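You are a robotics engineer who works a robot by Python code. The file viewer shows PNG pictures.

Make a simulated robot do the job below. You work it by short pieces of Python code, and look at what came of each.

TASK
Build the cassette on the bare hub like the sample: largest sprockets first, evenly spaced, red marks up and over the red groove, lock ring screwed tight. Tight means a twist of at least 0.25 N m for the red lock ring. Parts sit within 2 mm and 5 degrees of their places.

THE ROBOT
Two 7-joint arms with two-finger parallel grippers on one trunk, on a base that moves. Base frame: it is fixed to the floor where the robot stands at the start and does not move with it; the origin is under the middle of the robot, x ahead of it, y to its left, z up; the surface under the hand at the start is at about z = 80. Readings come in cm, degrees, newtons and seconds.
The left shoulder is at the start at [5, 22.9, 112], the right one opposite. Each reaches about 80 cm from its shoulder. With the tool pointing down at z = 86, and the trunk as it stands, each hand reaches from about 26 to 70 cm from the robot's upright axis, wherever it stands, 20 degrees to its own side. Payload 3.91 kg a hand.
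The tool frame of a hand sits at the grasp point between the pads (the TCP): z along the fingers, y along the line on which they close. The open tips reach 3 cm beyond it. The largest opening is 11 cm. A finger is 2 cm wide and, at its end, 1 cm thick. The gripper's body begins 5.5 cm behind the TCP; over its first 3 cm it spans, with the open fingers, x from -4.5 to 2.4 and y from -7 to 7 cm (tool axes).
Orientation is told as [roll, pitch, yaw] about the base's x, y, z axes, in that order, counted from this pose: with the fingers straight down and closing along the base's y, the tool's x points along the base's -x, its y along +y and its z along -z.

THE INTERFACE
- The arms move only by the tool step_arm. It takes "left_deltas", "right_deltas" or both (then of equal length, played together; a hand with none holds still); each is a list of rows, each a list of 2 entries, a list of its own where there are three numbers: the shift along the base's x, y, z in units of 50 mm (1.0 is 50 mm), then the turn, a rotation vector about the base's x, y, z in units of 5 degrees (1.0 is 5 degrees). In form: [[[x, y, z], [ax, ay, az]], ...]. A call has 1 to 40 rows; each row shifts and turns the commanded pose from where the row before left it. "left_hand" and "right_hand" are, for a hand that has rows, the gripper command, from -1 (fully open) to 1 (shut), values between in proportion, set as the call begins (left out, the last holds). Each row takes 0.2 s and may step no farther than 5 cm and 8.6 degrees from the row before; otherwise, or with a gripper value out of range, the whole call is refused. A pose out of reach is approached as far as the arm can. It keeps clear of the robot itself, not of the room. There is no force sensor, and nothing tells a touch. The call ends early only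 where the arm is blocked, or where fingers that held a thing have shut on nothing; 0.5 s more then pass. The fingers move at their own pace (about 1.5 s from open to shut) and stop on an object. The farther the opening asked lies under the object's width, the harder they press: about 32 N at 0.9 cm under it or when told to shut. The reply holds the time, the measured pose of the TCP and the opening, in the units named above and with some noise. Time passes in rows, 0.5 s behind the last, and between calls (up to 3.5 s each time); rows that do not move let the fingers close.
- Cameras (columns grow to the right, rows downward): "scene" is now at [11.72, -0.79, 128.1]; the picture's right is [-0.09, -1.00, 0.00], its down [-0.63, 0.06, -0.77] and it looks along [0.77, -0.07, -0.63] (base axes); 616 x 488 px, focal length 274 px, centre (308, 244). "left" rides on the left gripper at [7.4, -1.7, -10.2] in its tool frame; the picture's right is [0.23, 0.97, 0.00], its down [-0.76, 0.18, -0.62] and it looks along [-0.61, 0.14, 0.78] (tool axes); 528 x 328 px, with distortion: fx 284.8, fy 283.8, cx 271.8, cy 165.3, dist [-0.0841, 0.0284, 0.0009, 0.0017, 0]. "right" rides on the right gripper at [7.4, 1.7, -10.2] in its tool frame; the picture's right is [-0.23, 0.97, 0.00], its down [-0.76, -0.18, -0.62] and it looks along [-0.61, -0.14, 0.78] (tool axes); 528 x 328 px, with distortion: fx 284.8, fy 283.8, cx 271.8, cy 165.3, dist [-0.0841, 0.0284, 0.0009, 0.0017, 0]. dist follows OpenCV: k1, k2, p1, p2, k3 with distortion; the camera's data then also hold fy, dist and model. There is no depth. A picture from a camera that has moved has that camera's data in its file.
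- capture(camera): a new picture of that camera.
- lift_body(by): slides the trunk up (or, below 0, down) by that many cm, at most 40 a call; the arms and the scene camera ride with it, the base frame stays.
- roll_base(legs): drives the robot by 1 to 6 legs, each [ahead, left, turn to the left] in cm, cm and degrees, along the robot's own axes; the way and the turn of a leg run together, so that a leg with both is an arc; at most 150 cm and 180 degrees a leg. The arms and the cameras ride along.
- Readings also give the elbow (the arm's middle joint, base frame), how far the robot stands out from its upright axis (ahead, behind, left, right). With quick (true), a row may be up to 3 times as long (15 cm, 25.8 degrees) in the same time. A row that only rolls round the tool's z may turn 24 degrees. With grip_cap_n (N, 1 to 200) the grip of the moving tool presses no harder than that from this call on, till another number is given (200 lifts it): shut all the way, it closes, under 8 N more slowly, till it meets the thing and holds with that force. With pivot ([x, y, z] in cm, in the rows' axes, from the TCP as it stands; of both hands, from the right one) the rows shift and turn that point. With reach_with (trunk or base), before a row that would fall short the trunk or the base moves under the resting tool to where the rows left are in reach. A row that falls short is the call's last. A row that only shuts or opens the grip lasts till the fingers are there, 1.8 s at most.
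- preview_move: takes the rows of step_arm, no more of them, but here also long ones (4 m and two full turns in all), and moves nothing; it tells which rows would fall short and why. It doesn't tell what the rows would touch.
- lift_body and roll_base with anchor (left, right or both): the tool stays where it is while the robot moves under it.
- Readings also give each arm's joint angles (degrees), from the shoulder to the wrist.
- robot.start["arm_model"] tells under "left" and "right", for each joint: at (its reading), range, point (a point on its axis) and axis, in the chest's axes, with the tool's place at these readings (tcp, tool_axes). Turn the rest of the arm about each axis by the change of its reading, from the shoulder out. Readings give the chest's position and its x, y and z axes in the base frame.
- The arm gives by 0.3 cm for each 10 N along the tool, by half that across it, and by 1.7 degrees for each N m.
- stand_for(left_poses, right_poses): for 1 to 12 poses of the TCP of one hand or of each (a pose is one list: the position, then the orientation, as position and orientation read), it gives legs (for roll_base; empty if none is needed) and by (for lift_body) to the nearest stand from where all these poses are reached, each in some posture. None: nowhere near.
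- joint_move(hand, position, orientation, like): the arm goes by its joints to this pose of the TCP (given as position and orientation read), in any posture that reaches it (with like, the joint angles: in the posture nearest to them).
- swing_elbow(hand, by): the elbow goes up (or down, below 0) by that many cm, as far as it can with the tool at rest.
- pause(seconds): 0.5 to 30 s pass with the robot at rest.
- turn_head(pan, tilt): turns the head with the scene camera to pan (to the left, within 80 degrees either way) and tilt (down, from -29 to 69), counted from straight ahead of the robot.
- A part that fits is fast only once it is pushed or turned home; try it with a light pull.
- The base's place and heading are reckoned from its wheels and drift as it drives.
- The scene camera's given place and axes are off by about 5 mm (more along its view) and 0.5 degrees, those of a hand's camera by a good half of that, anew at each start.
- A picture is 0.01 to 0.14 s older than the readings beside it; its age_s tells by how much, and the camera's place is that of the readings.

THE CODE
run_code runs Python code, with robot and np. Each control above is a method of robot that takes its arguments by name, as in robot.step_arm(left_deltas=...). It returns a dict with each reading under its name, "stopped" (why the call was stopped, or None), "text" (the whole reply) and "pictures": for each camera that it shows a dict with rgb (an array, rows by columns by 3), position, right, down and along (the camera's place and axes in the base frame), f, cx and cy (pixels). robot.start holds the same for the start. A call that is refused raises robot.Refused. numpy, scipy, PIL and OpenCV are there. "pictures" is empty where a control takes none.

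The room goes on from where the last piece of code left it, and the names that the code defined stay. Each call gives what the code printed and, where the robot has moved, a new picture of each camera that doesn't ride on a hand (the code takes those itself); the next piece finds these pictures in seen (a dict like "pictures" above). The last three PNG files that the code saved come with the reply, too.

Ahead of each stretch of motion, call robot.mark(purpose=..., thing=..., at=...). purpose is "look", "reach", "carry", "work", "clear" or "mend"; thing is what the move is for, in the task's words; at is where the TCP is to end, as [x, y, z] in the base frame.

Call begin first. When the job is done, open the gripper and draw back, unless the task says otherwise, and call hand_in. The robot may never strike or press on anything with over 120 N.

Request:
begin()

```text
The code runs in /workdir/runs/start0.
clock: 0.0
left_position: [46.92, 10.46, 116.7]
left_orientation: [0.0, 0.0, 0.0]
left_grip_width: 11.02
left_joint angles: [110.3, 23.0, -75.4, 78.5, -74.6, 115.0, -118.6]
left_elbow: [32.39, 33.27, 122.29]
right_position: [38.13, -29.18, 118.17]
right_orientation: [0.0, 0.0, 0.1]
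right_grip_width: 10.98
right_joint angles: [-16.4, 133.2, 39.0, 100.5, -46.4, 95.6, -146.0]
right_elbow: [12.76, -44.46, 133.08]
trunk travel left (down, up): [-34.0, 16.3]
robot x, y, heading: [0.2, -0.2, 0.1]
stands out: [51.5, 29.5, 40.2, 52.1]
chest position: [0.01, 0.03, 111.89]
chest axes: [[1.0, 0.0, 0.0], [0.0, 1.0, 0.0], [0.0, 0.0, 1.0]]
head pan, tilt: [-5.1, 39.3]
at 0 s; pictures: scene
```

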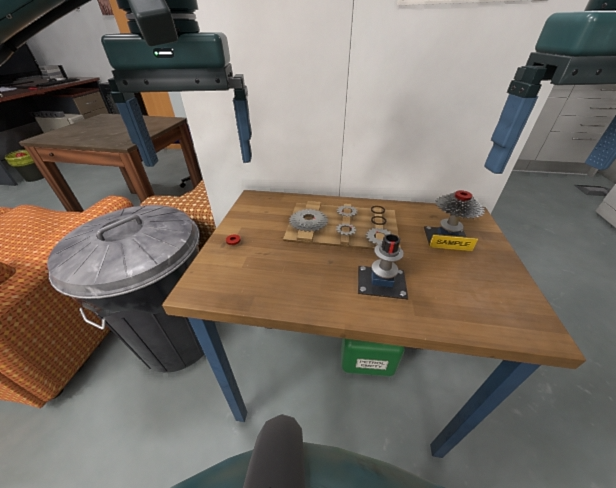

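```python
from PIL import Image
import cv2
print(robot.start.keys())
print(robot.start['arm_model'])
P={}
for c in ['scene','left','right']:
    r=robot.capture(camera=c)
    p=r['pictures'][c]; P[c]=p
    print(c,{k:v for k,v in p.items() if k!='rgb'})
def save(img,name,s=1,box=None):
    im=Image.fromarray(img)
    if box: im=im.crop(box)
    im=im.resize((int(im.width*s),int(im.height*s)),Image.BICUBIC); im.save(name)
save(P['scene']['rgb'],'a.png',5,(210,170,510,320))
save(P['left']['rgb'],'b.png',2)
save(P['right']['rgb'],'c.png',2)
```

```text
dict_keys(['stopped', 'text', 'clock', 'left_position', 'left_orientation', 'left_grip_width', 'left_joint angles', 'left_elbow', 'right_position', 'right_orientation', 'right_grip_width', 'right_joint angles', 'right_elbow', 'trunk travel left (down, up)', 'robot x, y, heading', 'stands out', 'chest position', 'chest axes', 'head pan, tilt', 'pictures', 'arm_model'])
{'left': {'at': [110.3, 22.96, -75.44, 78.5, -74.64, 115.02, -118.59], 'range': [[-66.0, 170.0], [-23.0, 147.0], [-147.0, 147.0], [2.0, 144.0], [-164.0, 164.0], [-115.0, 115.0], [-172.0, 172.0]], 'point': [[5.0, 16.46, 0.0], [5.0, 22.9, 0.0], [13.03, 26.53, 2.97], [32.3, 33.21, 10.64], [38.05, 26.7, 15.18], [46.9, 10.47, 23.81], [46.9, 10.47, 18.31]], 'axis': [[0.0, -1.0, 0.0], [-0.3469, 0.0, 0.9379], [-0.8636, -0.3902, -0.3194], [0.4278, -0.2315, -0.8737], [-0.4338, 0.7955, -0.4231], [0.878, 0.4787, -0.0001], [0.0, 0.0002, 1.0]], 'slides': [False, False, False, False, False, False, False], 'tcp': [46.9, 10.46, 4.81], 'tool_axes': [[-1.0, -0.0002, 0.0], [-0.0002, 1.0, -0.0002], [0.0, -0.0002, -1.0]]}, 'right': {'at': [-16.35, 133.22, 39.0, 100.52, -46.37, 95.57, -145.98], 'range': [[-66.0, 170.0], [-23.0, 147.0], [-147.0, 147.0], [2.0, 144.0], [-164.0, 164.0],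 [-115.0, 115.0], [-172.0, 172.0]], 'point': [[5.0, -16.46, 0.0], [5.0, -22.9, 0.0], [6.79, -29.68, 6.11], [12.73, -44.63, 20.81], [21.34, -40.56, 23.12], [38.17, -29.2, 25.11], [38.17, -29.2, 19.61]], 'axis': [[0.0, -1.0, 0.0], [-0.9596, 0.0, 0.2815], [0.1928, -0.7288, 0.6571], [-0.4444, 0.5322, 0.7206], [0.8249, 0.5568, 0.0976], [-0.5595, 0.8288, 0.0004], [0.0002, 0.0006, -1.0]], 'slides': [False, False, False, False, False, False, False], 'tcp': [38.17, -29.19, 6.11], 'tool_axes': [[-1.0, 0.0, -0.0002], [0.0, 1.0, 0.0006], [0.0002, 0.0006, -1.0]]}}
scene {'position': array([ 11.72,  -0.79, 128.1 ]), 'right': array([-0.0886, -0.9961,  0.    ]), 'down': array([-0.6312,  0.0561, -0.7736]), 'along': array([ 0.7705, -0.0685, -0.6337]), 'f': 274.2, 'cx': 308.0, 'cy': 244.0, 'age_s': 0.025}
left {'position': array([ 39.68,   8.77, 127.2 ]), 'right': array([-2.273e-01,  9.738e-01,  3.000e-04]), 'down': array([0.761 , 0.1775, 0.6239]), 'along': array([ 0.6076,  0.1421, -0.7815]), 'f': 284.8, 'cx': 271.8, 'cy': 165.3, 'fy': 283.8, 'dist': array([-0.0841,  0.0284,  0.0009,  0.0017,  0.    ]), 'model': 'radial', 'age_s': 0.036}
right {'position': array([ 30.95, -27.46, 128.43]), 'right': array([ 0.2267,  0.974 , -0.0011]), 'down': array([ 0.7616, -0.1766,  0.6236]), 'along': array([ 0.6072, -0.1423, -0.7817]), 'f': 284.8, 'cx': 271.8, 'cy': 165.3, 'fy': 283.8, 'dist': array([-0.0841,  0.0284,  0.0009,  0.0017,  0.    ]), 'model': 'radial', 'age_s': 0.028}
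at 0 s; pictures: a.png, b.png, c.png
```

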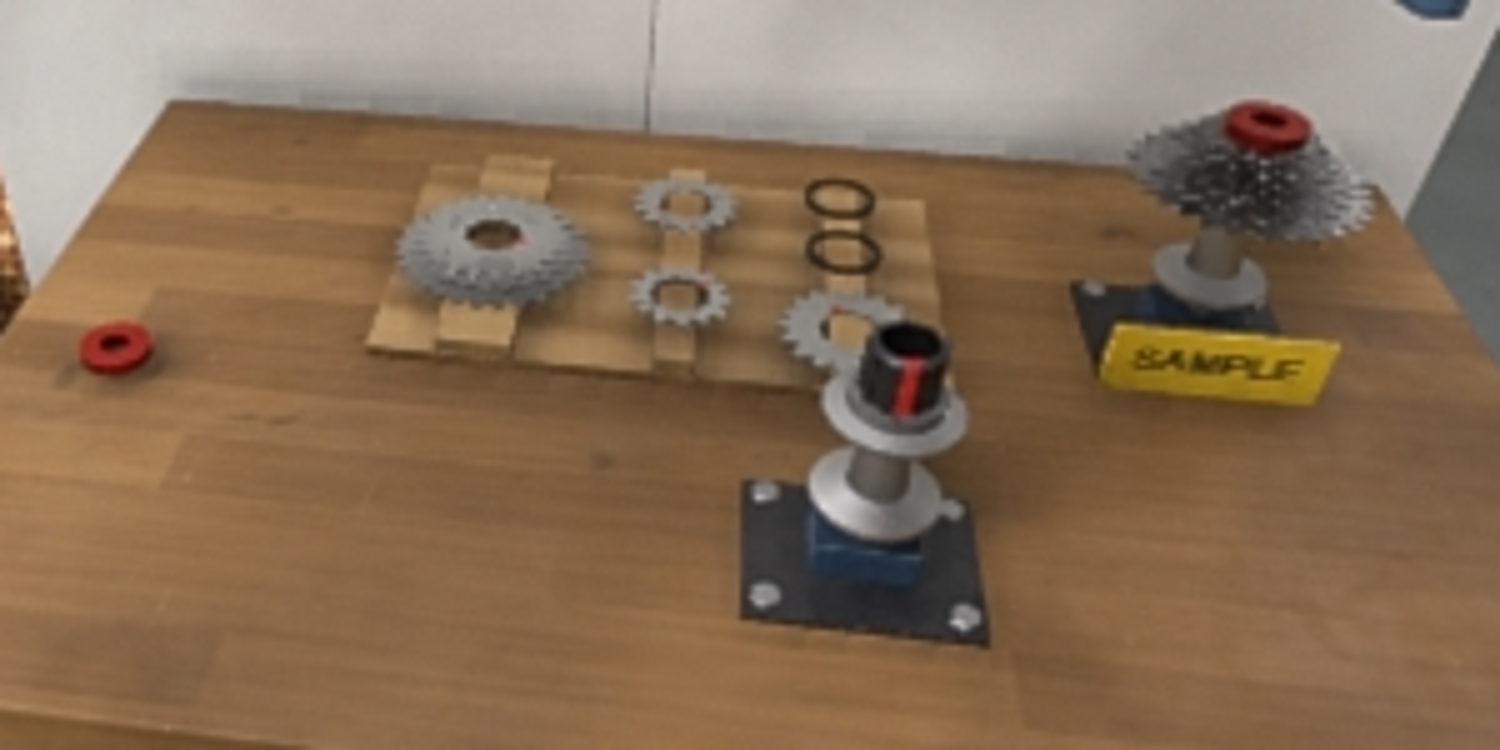

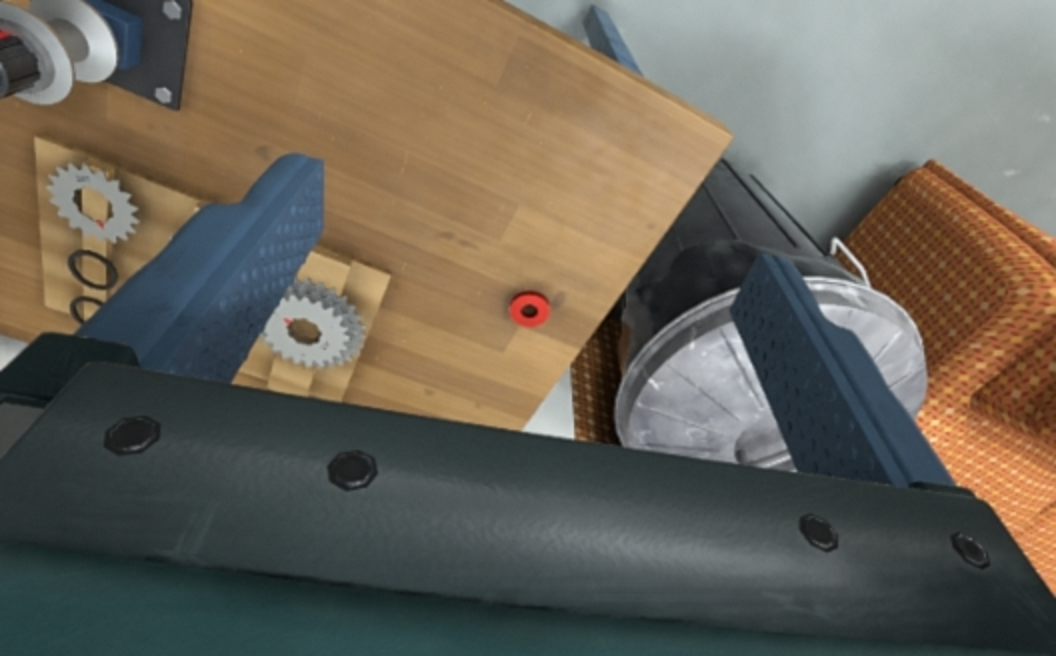

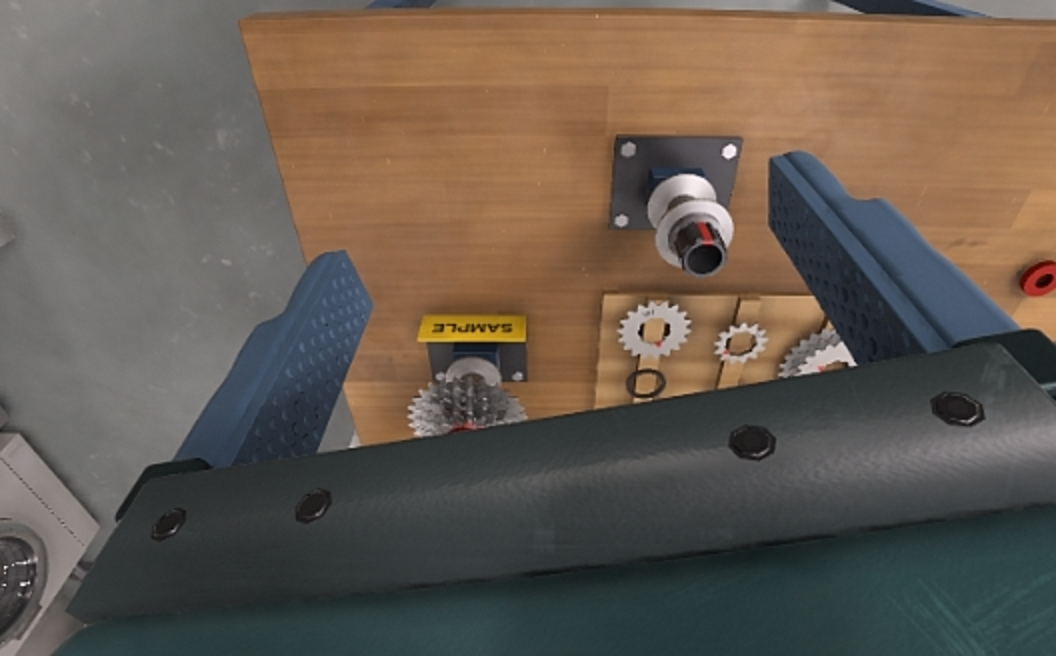

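```python
from scipy.spatial.transform import Rotation as Rot
def K_(p): return np.array([[p['f'],0,p['cx']],[0,p.get('fy',p['f']),p['cy']],[0,0,1.]])
def D_(p): return np.array(p.get('dist',np.zeros(5)),float)
def Rc(p):
    M=np.stack([p['right'],p['down'],p['along']],1); U,_,Vt=np.linalg.svd(M); return U@Vt
def rays(p,uv):
    uv=np.asarray(uv,float).reshape(-1,1,2)
    n=cv2.undistortPoints(uv,K_(p),D_(p)).reshape(-1,2)
    d=np.c_[n,np.ones(len(n))]@Rc(p).T
    return d/np.linalg.norm(d,axis=1)[:,None]
def onz(p,uv,z):
    d=rays(p,uv); t=(z-p['position'][2])/d[:,2]
    return np.squeeze(p['position']+d*t[:,None])
def proj(p,X):
    X=np.asarray(X,float).reshape(-1,3)
    c=(X-p['position'])@Rc(p)
    uv,_=cv2.projectPoints(c,np.zeros(3),np.zeros(3),K_(p),D_(p))
    return uv.reshape(-1,2)
def tri(obs):
    A=np.zeros((3,3));b=np.zeros(3)
    for p,uv in obs:
        d=rays(p,uv)[0];M=np.eye(3)-np.outer(d,d);A+=M;b+=M@p['position']
    X=np.linalg.solve(A,b)
    return X,[np.round(proj(p,X)[0]-uv,1) for p,uv in obs]
np.set_printoptions(precision=2,suppress=True)
S,L,R=P['scene'],P['left'],P['right']
def s(u,v): return (210+u/5-.5+.1,170+v/5-.5+.1)
def h(u,v): return (u/2-.25,v/2-.25)
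print('ring',tri([(S,s(115,343)),(L,h(529,310)),(R,h(1044,279))]))
print('hubtop',tri([(S,s(908,342)),(R,h(705,259))]))
print('bolt',tri([(S,s(764,595)),(R,h(729,152)),(L,h(171,9))]))
print('bolt',tri([(S,s(965,618)),(R,h(628,149))]))
print('bolt',tri([(S,s(764,491)),(L,h(163,95))]))
print('cluster',tri([(S,s(493,235)),(L,h(304,331))]))
print('s18',tri([(S,s(848,327)),(L,h(93,203)),(R,h(654,329))]))
print('s14',tri([(S,s(680,295)),(R,h(741,343))]))
print('sp1',tri([(S,s(843,252)),(R,h(646,383)),(L,h(92,270))]))
print('board',tri([(S,s(366,347)),(L,h(391,273))]))
print('board',tri([(R,h(603,293)),(L,h(35,137))]))
print('tablecorner',tri([(S,(163,305)),(L,h(732,137))]))
print('tablecorner',tri([(S,(586,361)),(R,h(240,19))]))
save(P['scene']['rgb'],'a.png',12,(280,190,410,255))
save(P['scene']['rgb'],'b.png',14,(420,180,500,255))
save(P['right']['rgb'],'c.png',6,(190,60,440,230))
```

```text
ring (array([71.89, 14.7 , 82.28]), [array([-1.2, -0.4]), array([-0.4, -2. ]), array([-0.8,  1.5])])
hubtop (array([ 53.67, -21.28,  94.09]), [array([-0.4, -0.6]), array([-0.7, -0.8])])
bolt (array([ 51.7 , -16.41,  81.68]), [array([-0.7, -0.8]), array([-0.9, -0.3]), array([ 0.1, -0.8])])
bolt (array([ 49.38, -24.75,  81.93]), [array([-0.7, -0.7]), array([-0.8, -0.9])])
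bolt (array([ 58.72, -18.41,  80.96]), [array([ 0.1, -0.1]), array([ 0.3, -0.1])])
cluster (array([79.84, -6.92, 82.64]), [array([ 0., -0.]), array([ 0.1, -0. ])])
s18 (array([ 68.49, -24.9 ,  83.24]), [array([-0.7, -0.2]), array([-0.1, -1.4]), array([-0.5,  0.9])])
s14 (array([ 71.42, -16.36,  83.89]), [array([-0.3, -0.5]), array([-0.5, -0.6])])
sp1 (array([ 75.82, -26.68,  83.25]), [array([-0.9, -0.9]), array([-1. ,  0.6]), array([ 0.4, -2. ])])
board (array([72.28,  0.97, 80.57]), [array([-0.2,  0.1]), array([-0.4,  0.1])])
board (array([ 63.87, -29.17,  82.02]), [array([0. , 1.2]), array([ 0.5, -1.3])])
tablecorner (array([52.42, 27.84, 79.65]), [array([-1.5,  0.1]), array([-1.8, -0.1])])
tablecorner (array([ 32.3 , -52.33,  80.65]), [array([-3.5, -1.5]), array([-3. , -1.9])])
at 0 s; pictures: a.png, b.png, c.png
```

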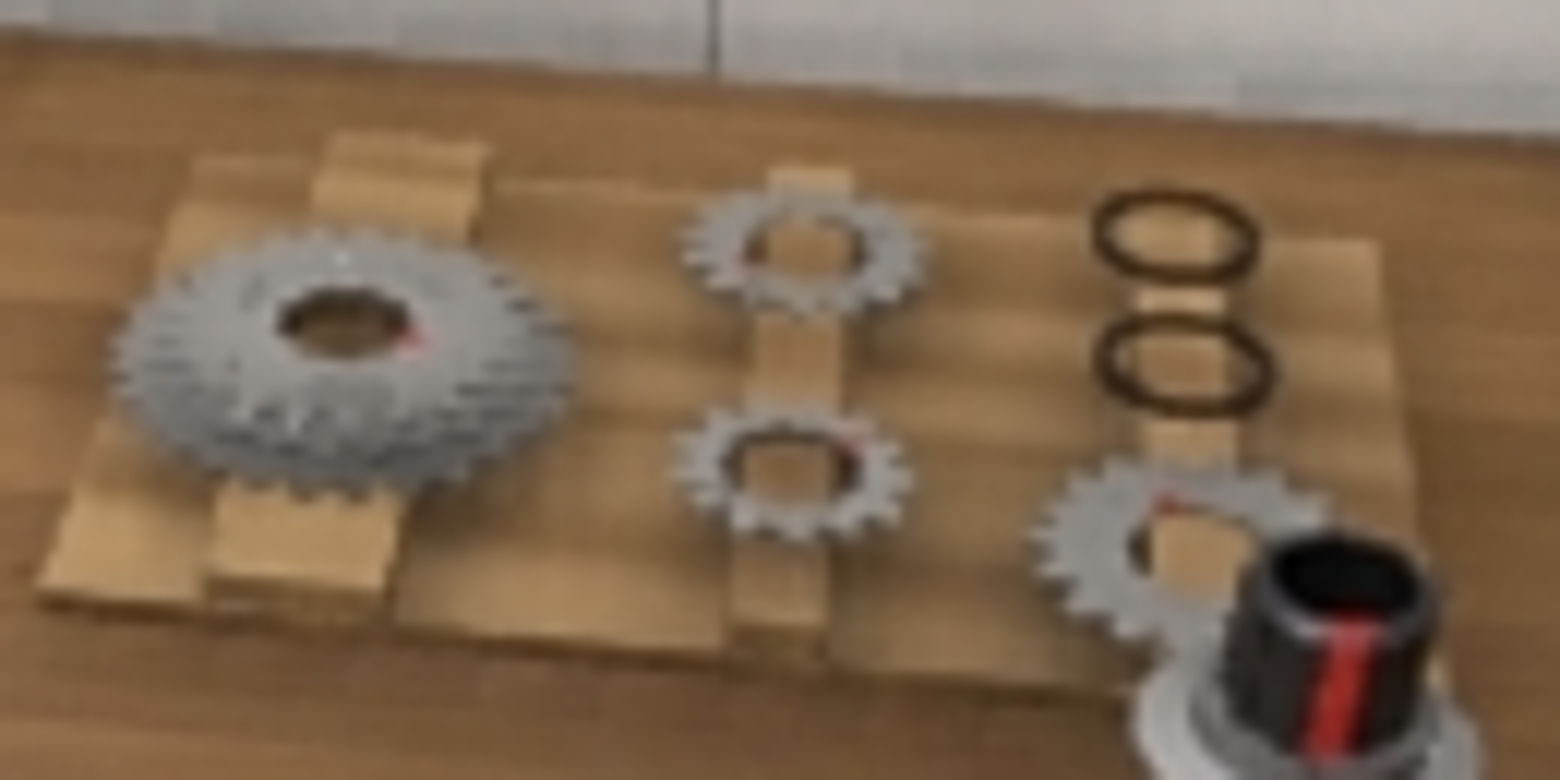

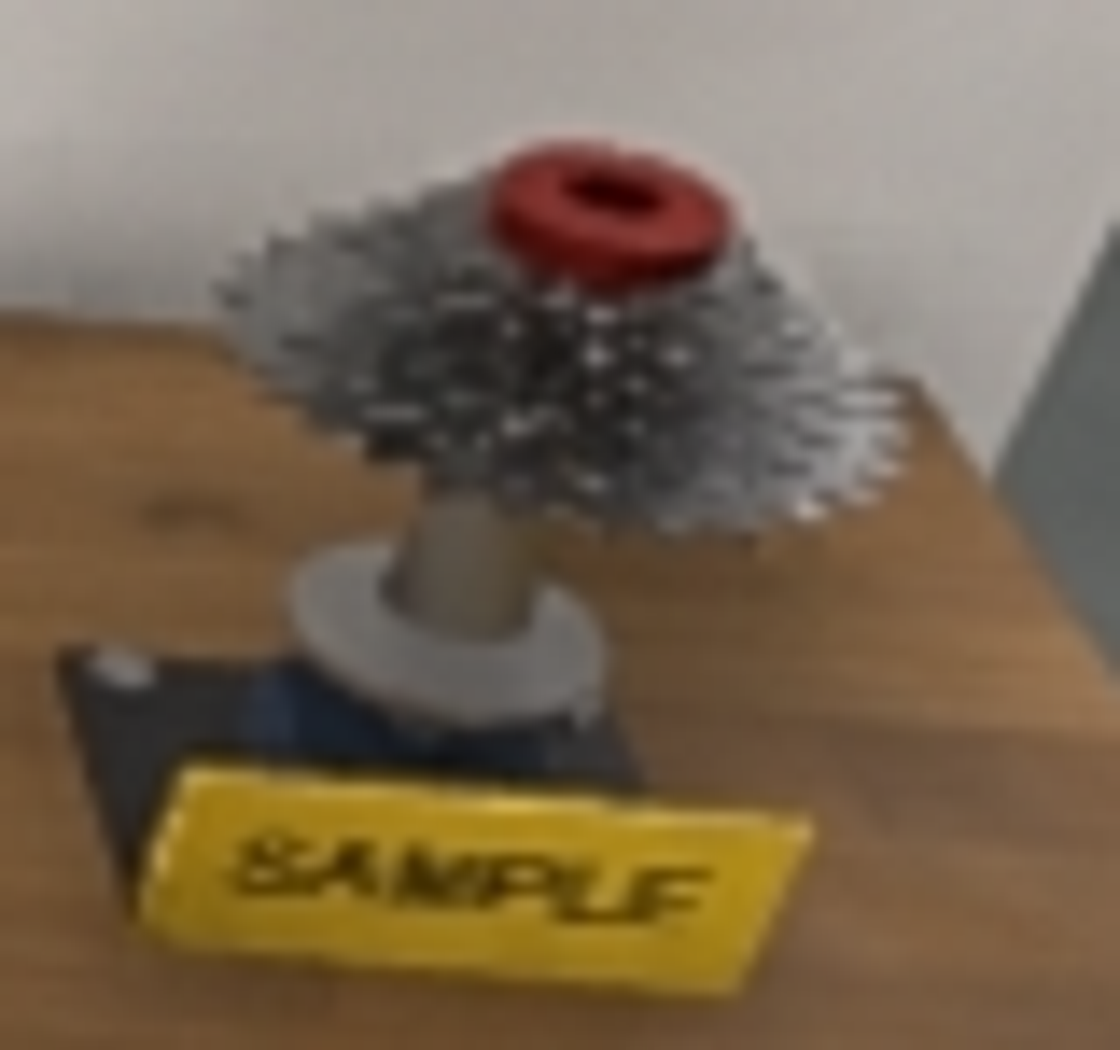

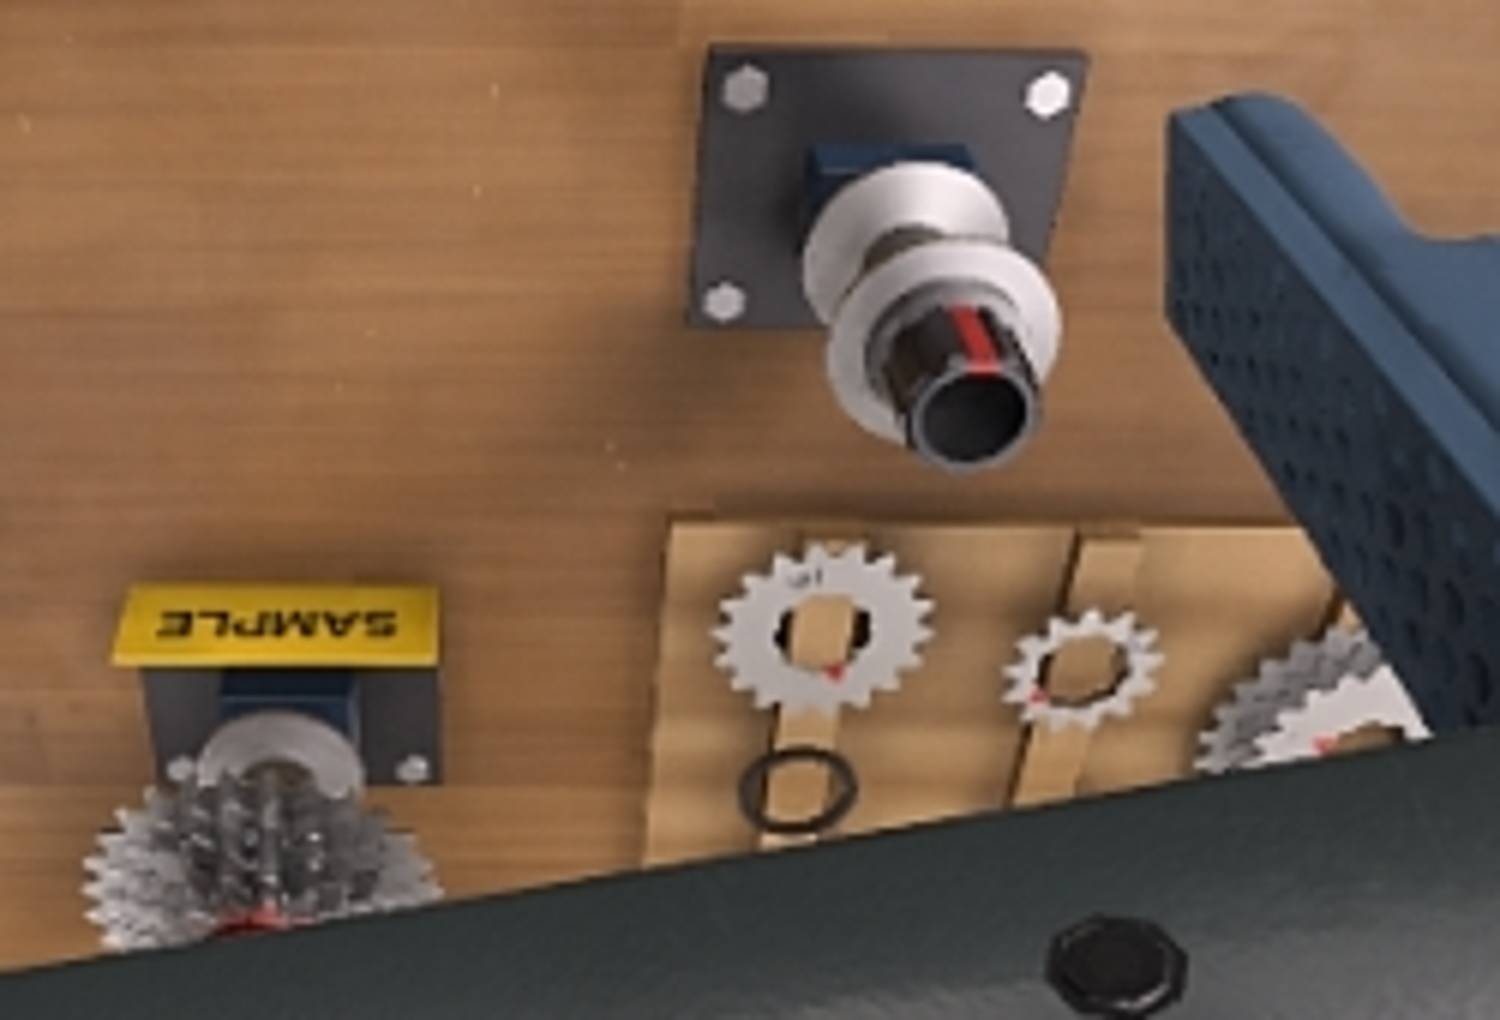

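```python
def a(u,v): return (280+u/12-.5,190+v/12-.5)
def c6(u,v): return (190+u/6-.5,60+v/6-.5)
th=np.radians(-14.3); U=np.array([np.cos(th),np.sin(th),0]);V=np.array([-np.sin(th),np.cos(th),0])
for n,c,m,z in [('cluster',(345,322),(412,342),84),('16',(805,250),(738,265),82.5),('14',(793,468),(848,440),82.7),('18',(1205,550),(1168,497),82.5),('sp1',(1185,362),None,82.5),('sp2',(1176,235),None,82.5),('hub',(1345,575),(1350,625),93.6)]:
    X=onz(S,a(*c),z); 
    ang=None
    if m: d=onz(S,a(*m),z)-X; ang=np.degrees(np.arctan2(d[1],d[0]))
    print(n,X,X@U,X@V,ang)
for n,c,m,z in [('14',(1085,670),(1038,697),82.7),('18',(823,628),(835,673),82.5),('sp1',(798,790),None,82.5),('hub',(972,416),(985,368),93.6)]:
    X=onz(R,c6(*c),z); 
    ang=None
    if m: d=onz(R,c6(*m),z)-X; ang=np.degrees(np.arctan2(d[1],d[0]))
    print(n,X,X@U,X@V,ang)
for uv in [(163,305),(586,361),(244,190),(485,207)]:
    X=onz(S,uv,80);print('table',X,X@U,X@V)
for uv in [(240,421),(438,457),(342,372),(396,377),(330,446),(170,488),(460,488)]:
    X=onz(S,uv,0);print('floor',X,X@U,X@V)
poses=[[80,-7,85,0,0,-14],[83,-19,85,0,0,-14],[83,-29,85,0,0,-14],[54,-21.3,100,0,0,-14],[54,-21.3,100,0,0,120],[54,-21.3,100,0,0,-100]]
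print(robot.stand_for(right_poses=poses)['text'])
print(robot.stand_for(right_poses=poses,left_poses=[[73,15,84,0,0,-14],[54,-21.3,100,0,0,-14]])['text'])
print(robot.stand_for(right_poses=poses+[[73,15,84,0,0,-14]])['text'])
print(robot.stand_for(left_poses=poses+[[73,15,84,0,0,-14]])['text'])
save(S['rgb'],'a.png',2.5)
```

```text
cluster [77.92 -6.75 84.  ] 77.17631425767794 12.706431866452625 -123.33581561041417
16 [ 82.45 -19.04  82.5 ] 84.59500295779186 1.9172951628422084 106.60148387795705
14 [ 72.83 -16.81  82.7 ] 74.72297749591881 1.695969903716643 -56.75216891403446
18 [ 69.15 -25.6   82.5 ] 73.32825959454209 -7.732197751698426 7.458999539682115
sp1 [ 76.59 -27.32  82.5 ] 80.96610886860901 -7.551269552268246 None
sp2 [ 82.31 -28.75  82.5 ] 86.85839112789455 -7.52742630710781 None
hub [ 54.27 -21.74  93.6 ] 57.959792006501495 -7.659205327187877 165.03160995314678
14 [ 72.69 -15.94  82.7 ] 74.37279852389986 2.5082844423892734 -61.75304419326717
18 [ 68.88 -24.74  82.5 ] 72.85817767723634 -6.9573926049442445 5.146984882889529
sp1 [ 76.39 -26.49  82.5 ] 80.56146830415156 -6.797227812675129 None
hub [ 54.06 -21.2   93.6 ] 57.62007597695722 -7.1953073454806615 163.2325524038879
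table [52.13 27.31 80.  ] 43.76885362823824 39.336748471548816
table [ 32.25 -53.42  80.  ] 44.44644204709827 -43.79379719680657
table [103.2   14.49  80.  ] 96.4272548798284 39.532619116726195
table [ 84.29 -66.13  80.  ] 98.00877343406819 -43.26635870145847
floor [55.25 23.49  0.  ] 47.739113033541166 36.4059243421159
floor [ 36.44 -52.37   0.  ] 48.24416999398561 -41.75185258576055
floor [ 71.58 -22.14   0.  ] 74.83521285108175 -3.7764481528093428
floor [ 67.07 -46.62   0.  ] 76.5080590366869 -28.61048895409441
floor [ 43.48 -12.19   0.  ] 45.14516240871785 -1.070501686188481
floor [36.27 45.98  0.  ] 23.793249936292135 53.51768619649444
floor [ 27.2  -56.09   0.  ] 40.21021961833417 -47.63484611721685
legs: [[22.5, 0.0, 0.0], [0.0, 0.0, 15.0]]
by: -10.0
legs: [[30.0, 0.0, 0.0], [0.0, 0.0, -15.0]]
by: 0.0
legs: [[22.5, 0.0, 0.0], [0.0, 0.0, 30.0]]
by: -10.0
legs: [[15.0, -15.0, 0.0], [0.0, 0.0, -60.0]]
by: -10.0
at 0 s; pictures: scene, a.png
```

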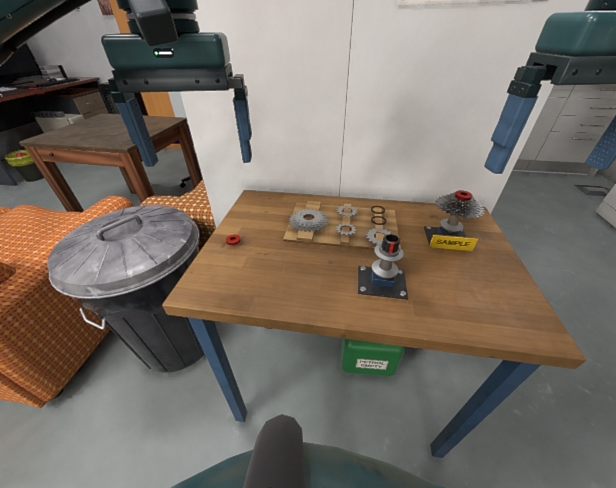

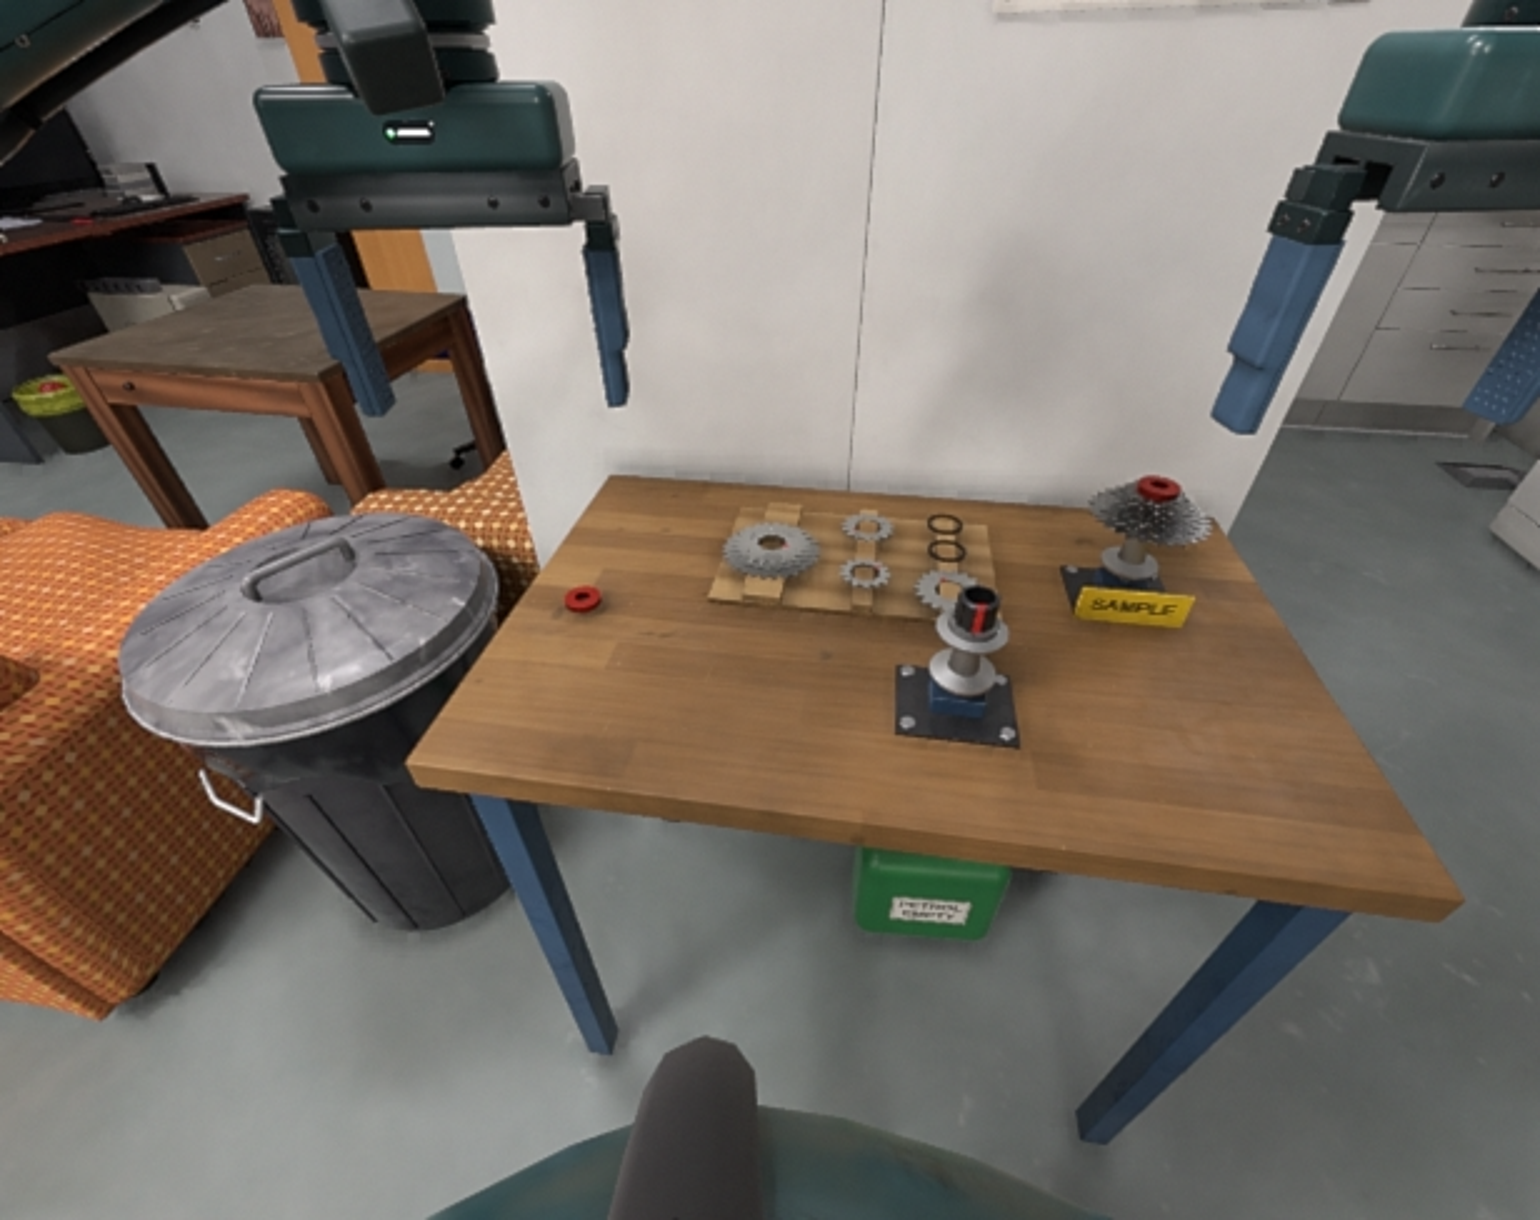

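```python
P0=dict(P)
robot.mark(purpose="reach",thing="largest sprockets (the cluster)",at=[59.6,-29.2,118.2])
r=robot.roll_base(legs=[[21.5,0,0]])
print(r['text'])
P1={}
for c in ['scene','left','right']:
    rr=robot.capture(camera=c); P1[c]=rr['pictures'][c]
print(rr['text'])
save(P1['left']['rgb'],'b.png',2.5)
save(P1['right']['rgb'],'c.png',2.5)
```

```text
clock: 1.9
left_position: [67.66, 10.74, 116.65]
left_orientation: [0.0, 0.1, 0.3]
left_grip_width: 11.02
left_joint angles: [110.3, 23.0, -75.4, 78.5, -74.6, 115.0, -118.6]
left_elbow: [52.84, 33.52, 122.75]
right_position: [59.25, -28.96, 118.05]
right_orientation: [0.0, 0.0, 0.5]
right_grip_width: 10.98
right_joint angles: [-16.3, 133.2, 39.0, 100.5, -46.4, 95.6, -146.0]
right_elbow: [33.85, -44.59, 132.61]
trunk travel left (down, up): [-34.0, 16.3]
robot x, y, heading: [20.77, -0.05, 0.6]
stands out: [51.6, 29.5, 40.1, 52.1]
chest position: [20.74, 0.01, 112.01]
chest axes: [[1.0, 0.0068, -0.0005], [-0.0068, 1.0, 0.0], [0.0005, 0.0, 1.0]]
head pan, tilt: [-5.1, 39.3]
taken
at 2 s; pictures: scene, b.png, c.png
```

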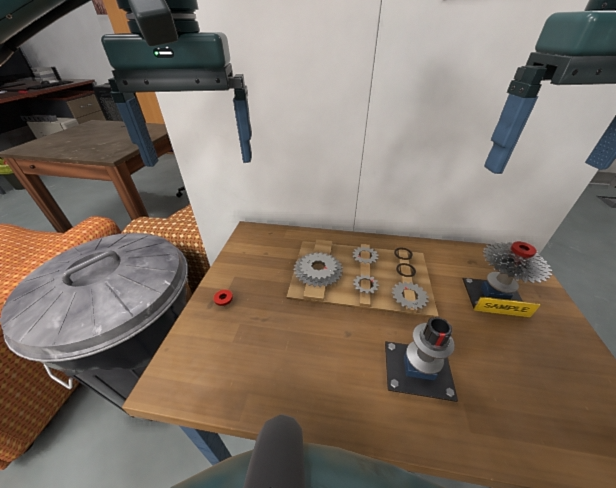

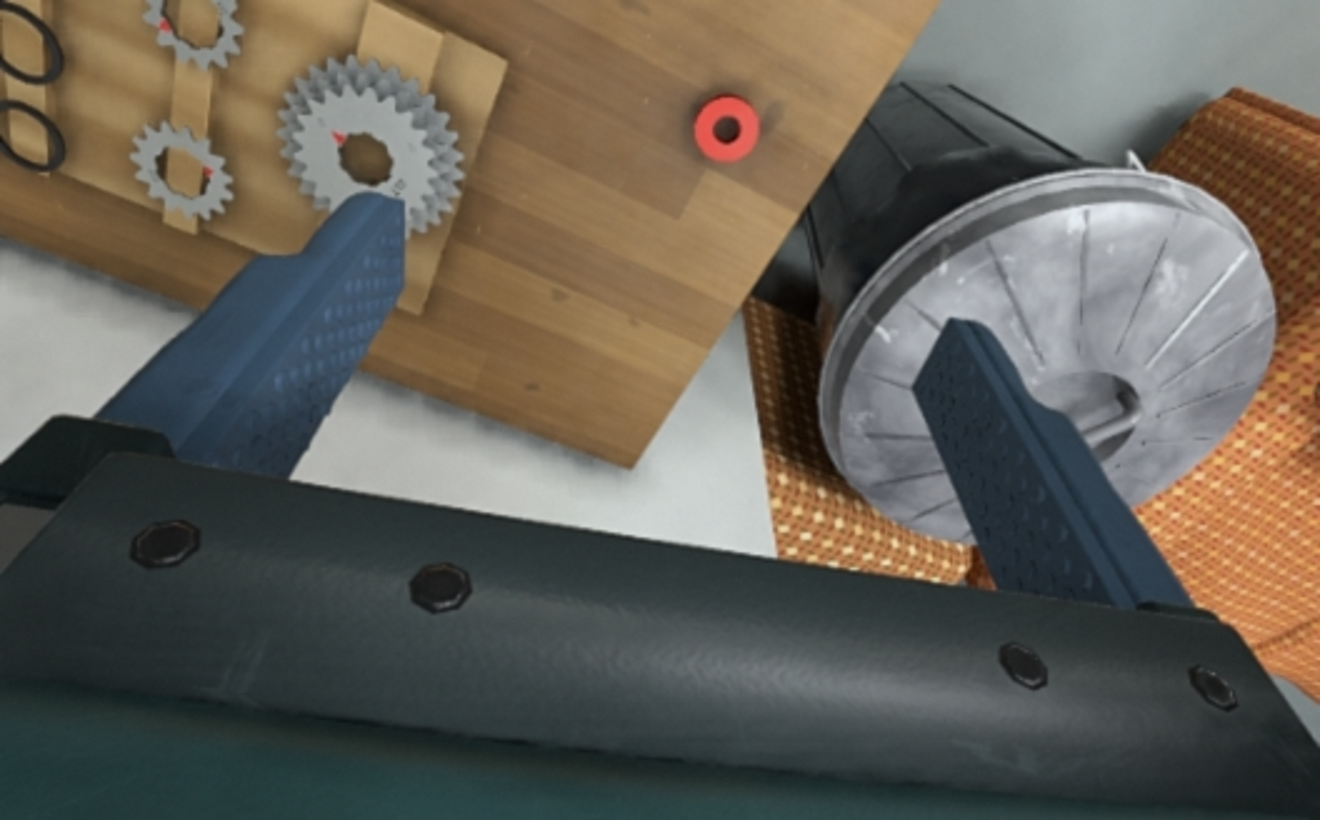

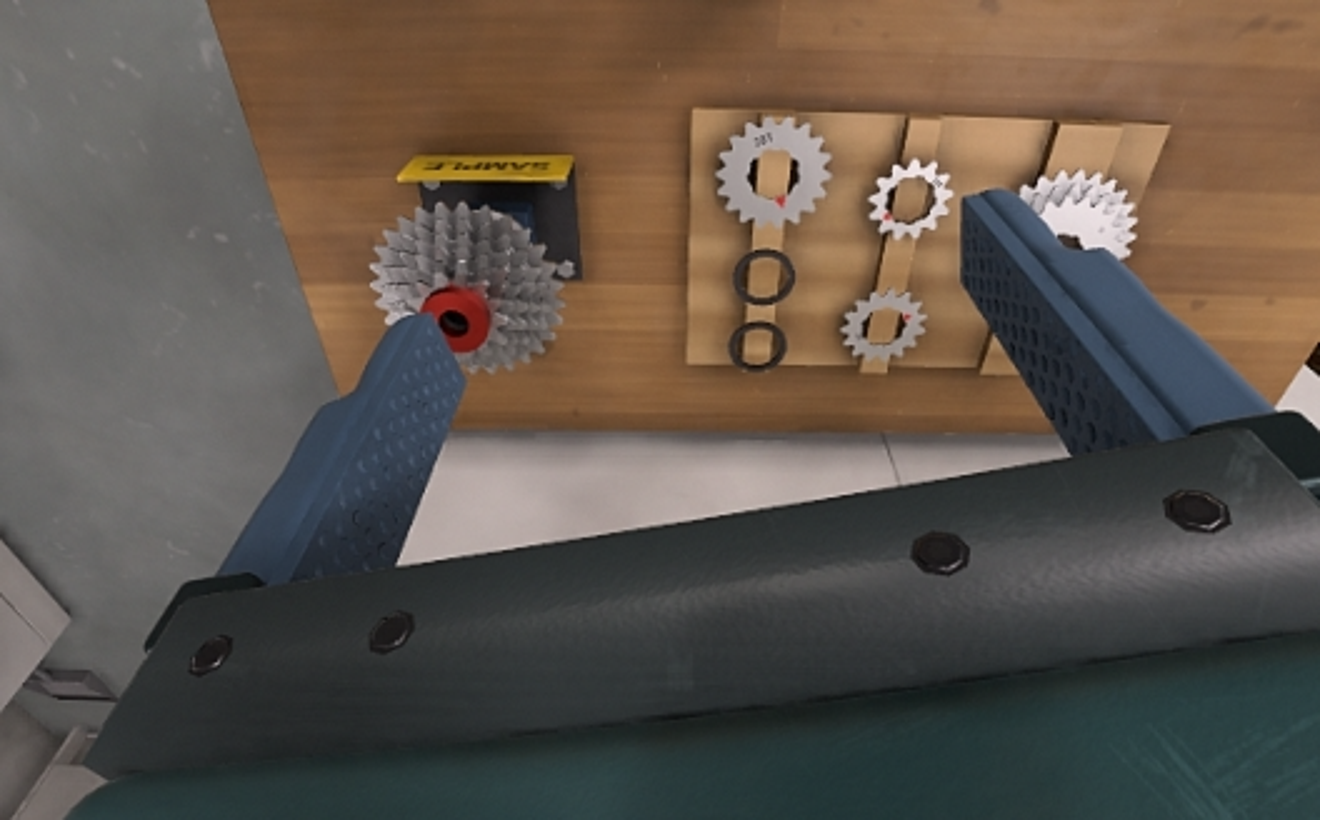

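```python
R0=np.diag([-1.,1,-1])
def Rtool(o): return Rot.from_euler('xyz',o,degrees=True).as_matrix()@R0
AM=robot.start['arm_model']
def fk(side,q):
    m=AM[side]; Rr=np.eye(3); t=np.zeros(3)
    for i in range(7):
        ax=np.array(m['axis'][i]);ax=ax/np.linalg.norm(ax);pt=np.array(m['point'][i])
        Ri=Rot.from_rotvec(ax*np.radians(q[i]-m['at'][i])).as_matrix()
        t=t+Rr@(pt-Ri@pt); Rr=Rr@Ri
    return Rr@np.array(m['tcp'])+t, Rr@np.array(m['tool_axes']).T
def shot(cam,n=6,side=None,verbose=False):
    side=side or (cam if cam!='scene' else 'right')
    rs=[robot.capture(camera=cam) for _ in range(n)]
    ps=[x['pictures'][cam] for x in rs]
    p=dict(ps[-1])
    p['img']=np.mean([x['rgb'].astype(np.float32) for x in ps],0)
    p['rgb']=np.clip(p['img']+.5,0,255).astype(np.uint8)
    for k in ['position','right','down','along']:
        p[k]=np.mean([x[k] for x in ps],0)
    if verbose:
        print(rs[0].keys()); print(np.array([np.r_[x['position'],x['along']*100] for x in ps]))
    return p
P1={c:shot(c,6,verbose=(c=='right')) for c in ['scene','left','right']}
save(P1['right']['rgb'],'a.png',7,(265,35,475,160))
save(P1['right']['rgb'],'b.png',10,(140,55,245,160))
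save(P1['scene']['rgb'],'c.png',7,(370,230,570,410))
```

```text
dict_keys(['stopped', 'text', 'taken', 'pictures'])
[[ 51.9  -27.29 128.34  60.85 -13.69 -78.17]
 [ 51.9  -27.29 128.34  60.85 -13.69 -78.17]
 [ 51.9  -27.29 128.34  60.85 -13.69 -78.17]
 [ 51.9  -27.29 128.34  60.85 -13.69 -78.17]
 [ 51.9  -27.29 128.34  60.85 -13.69 -78.17]
 [ 51.9  -27.29 128.34  60.85 -13.69 -78.17]]
at 2 s; pictures: a.png, b.png, c.png
```

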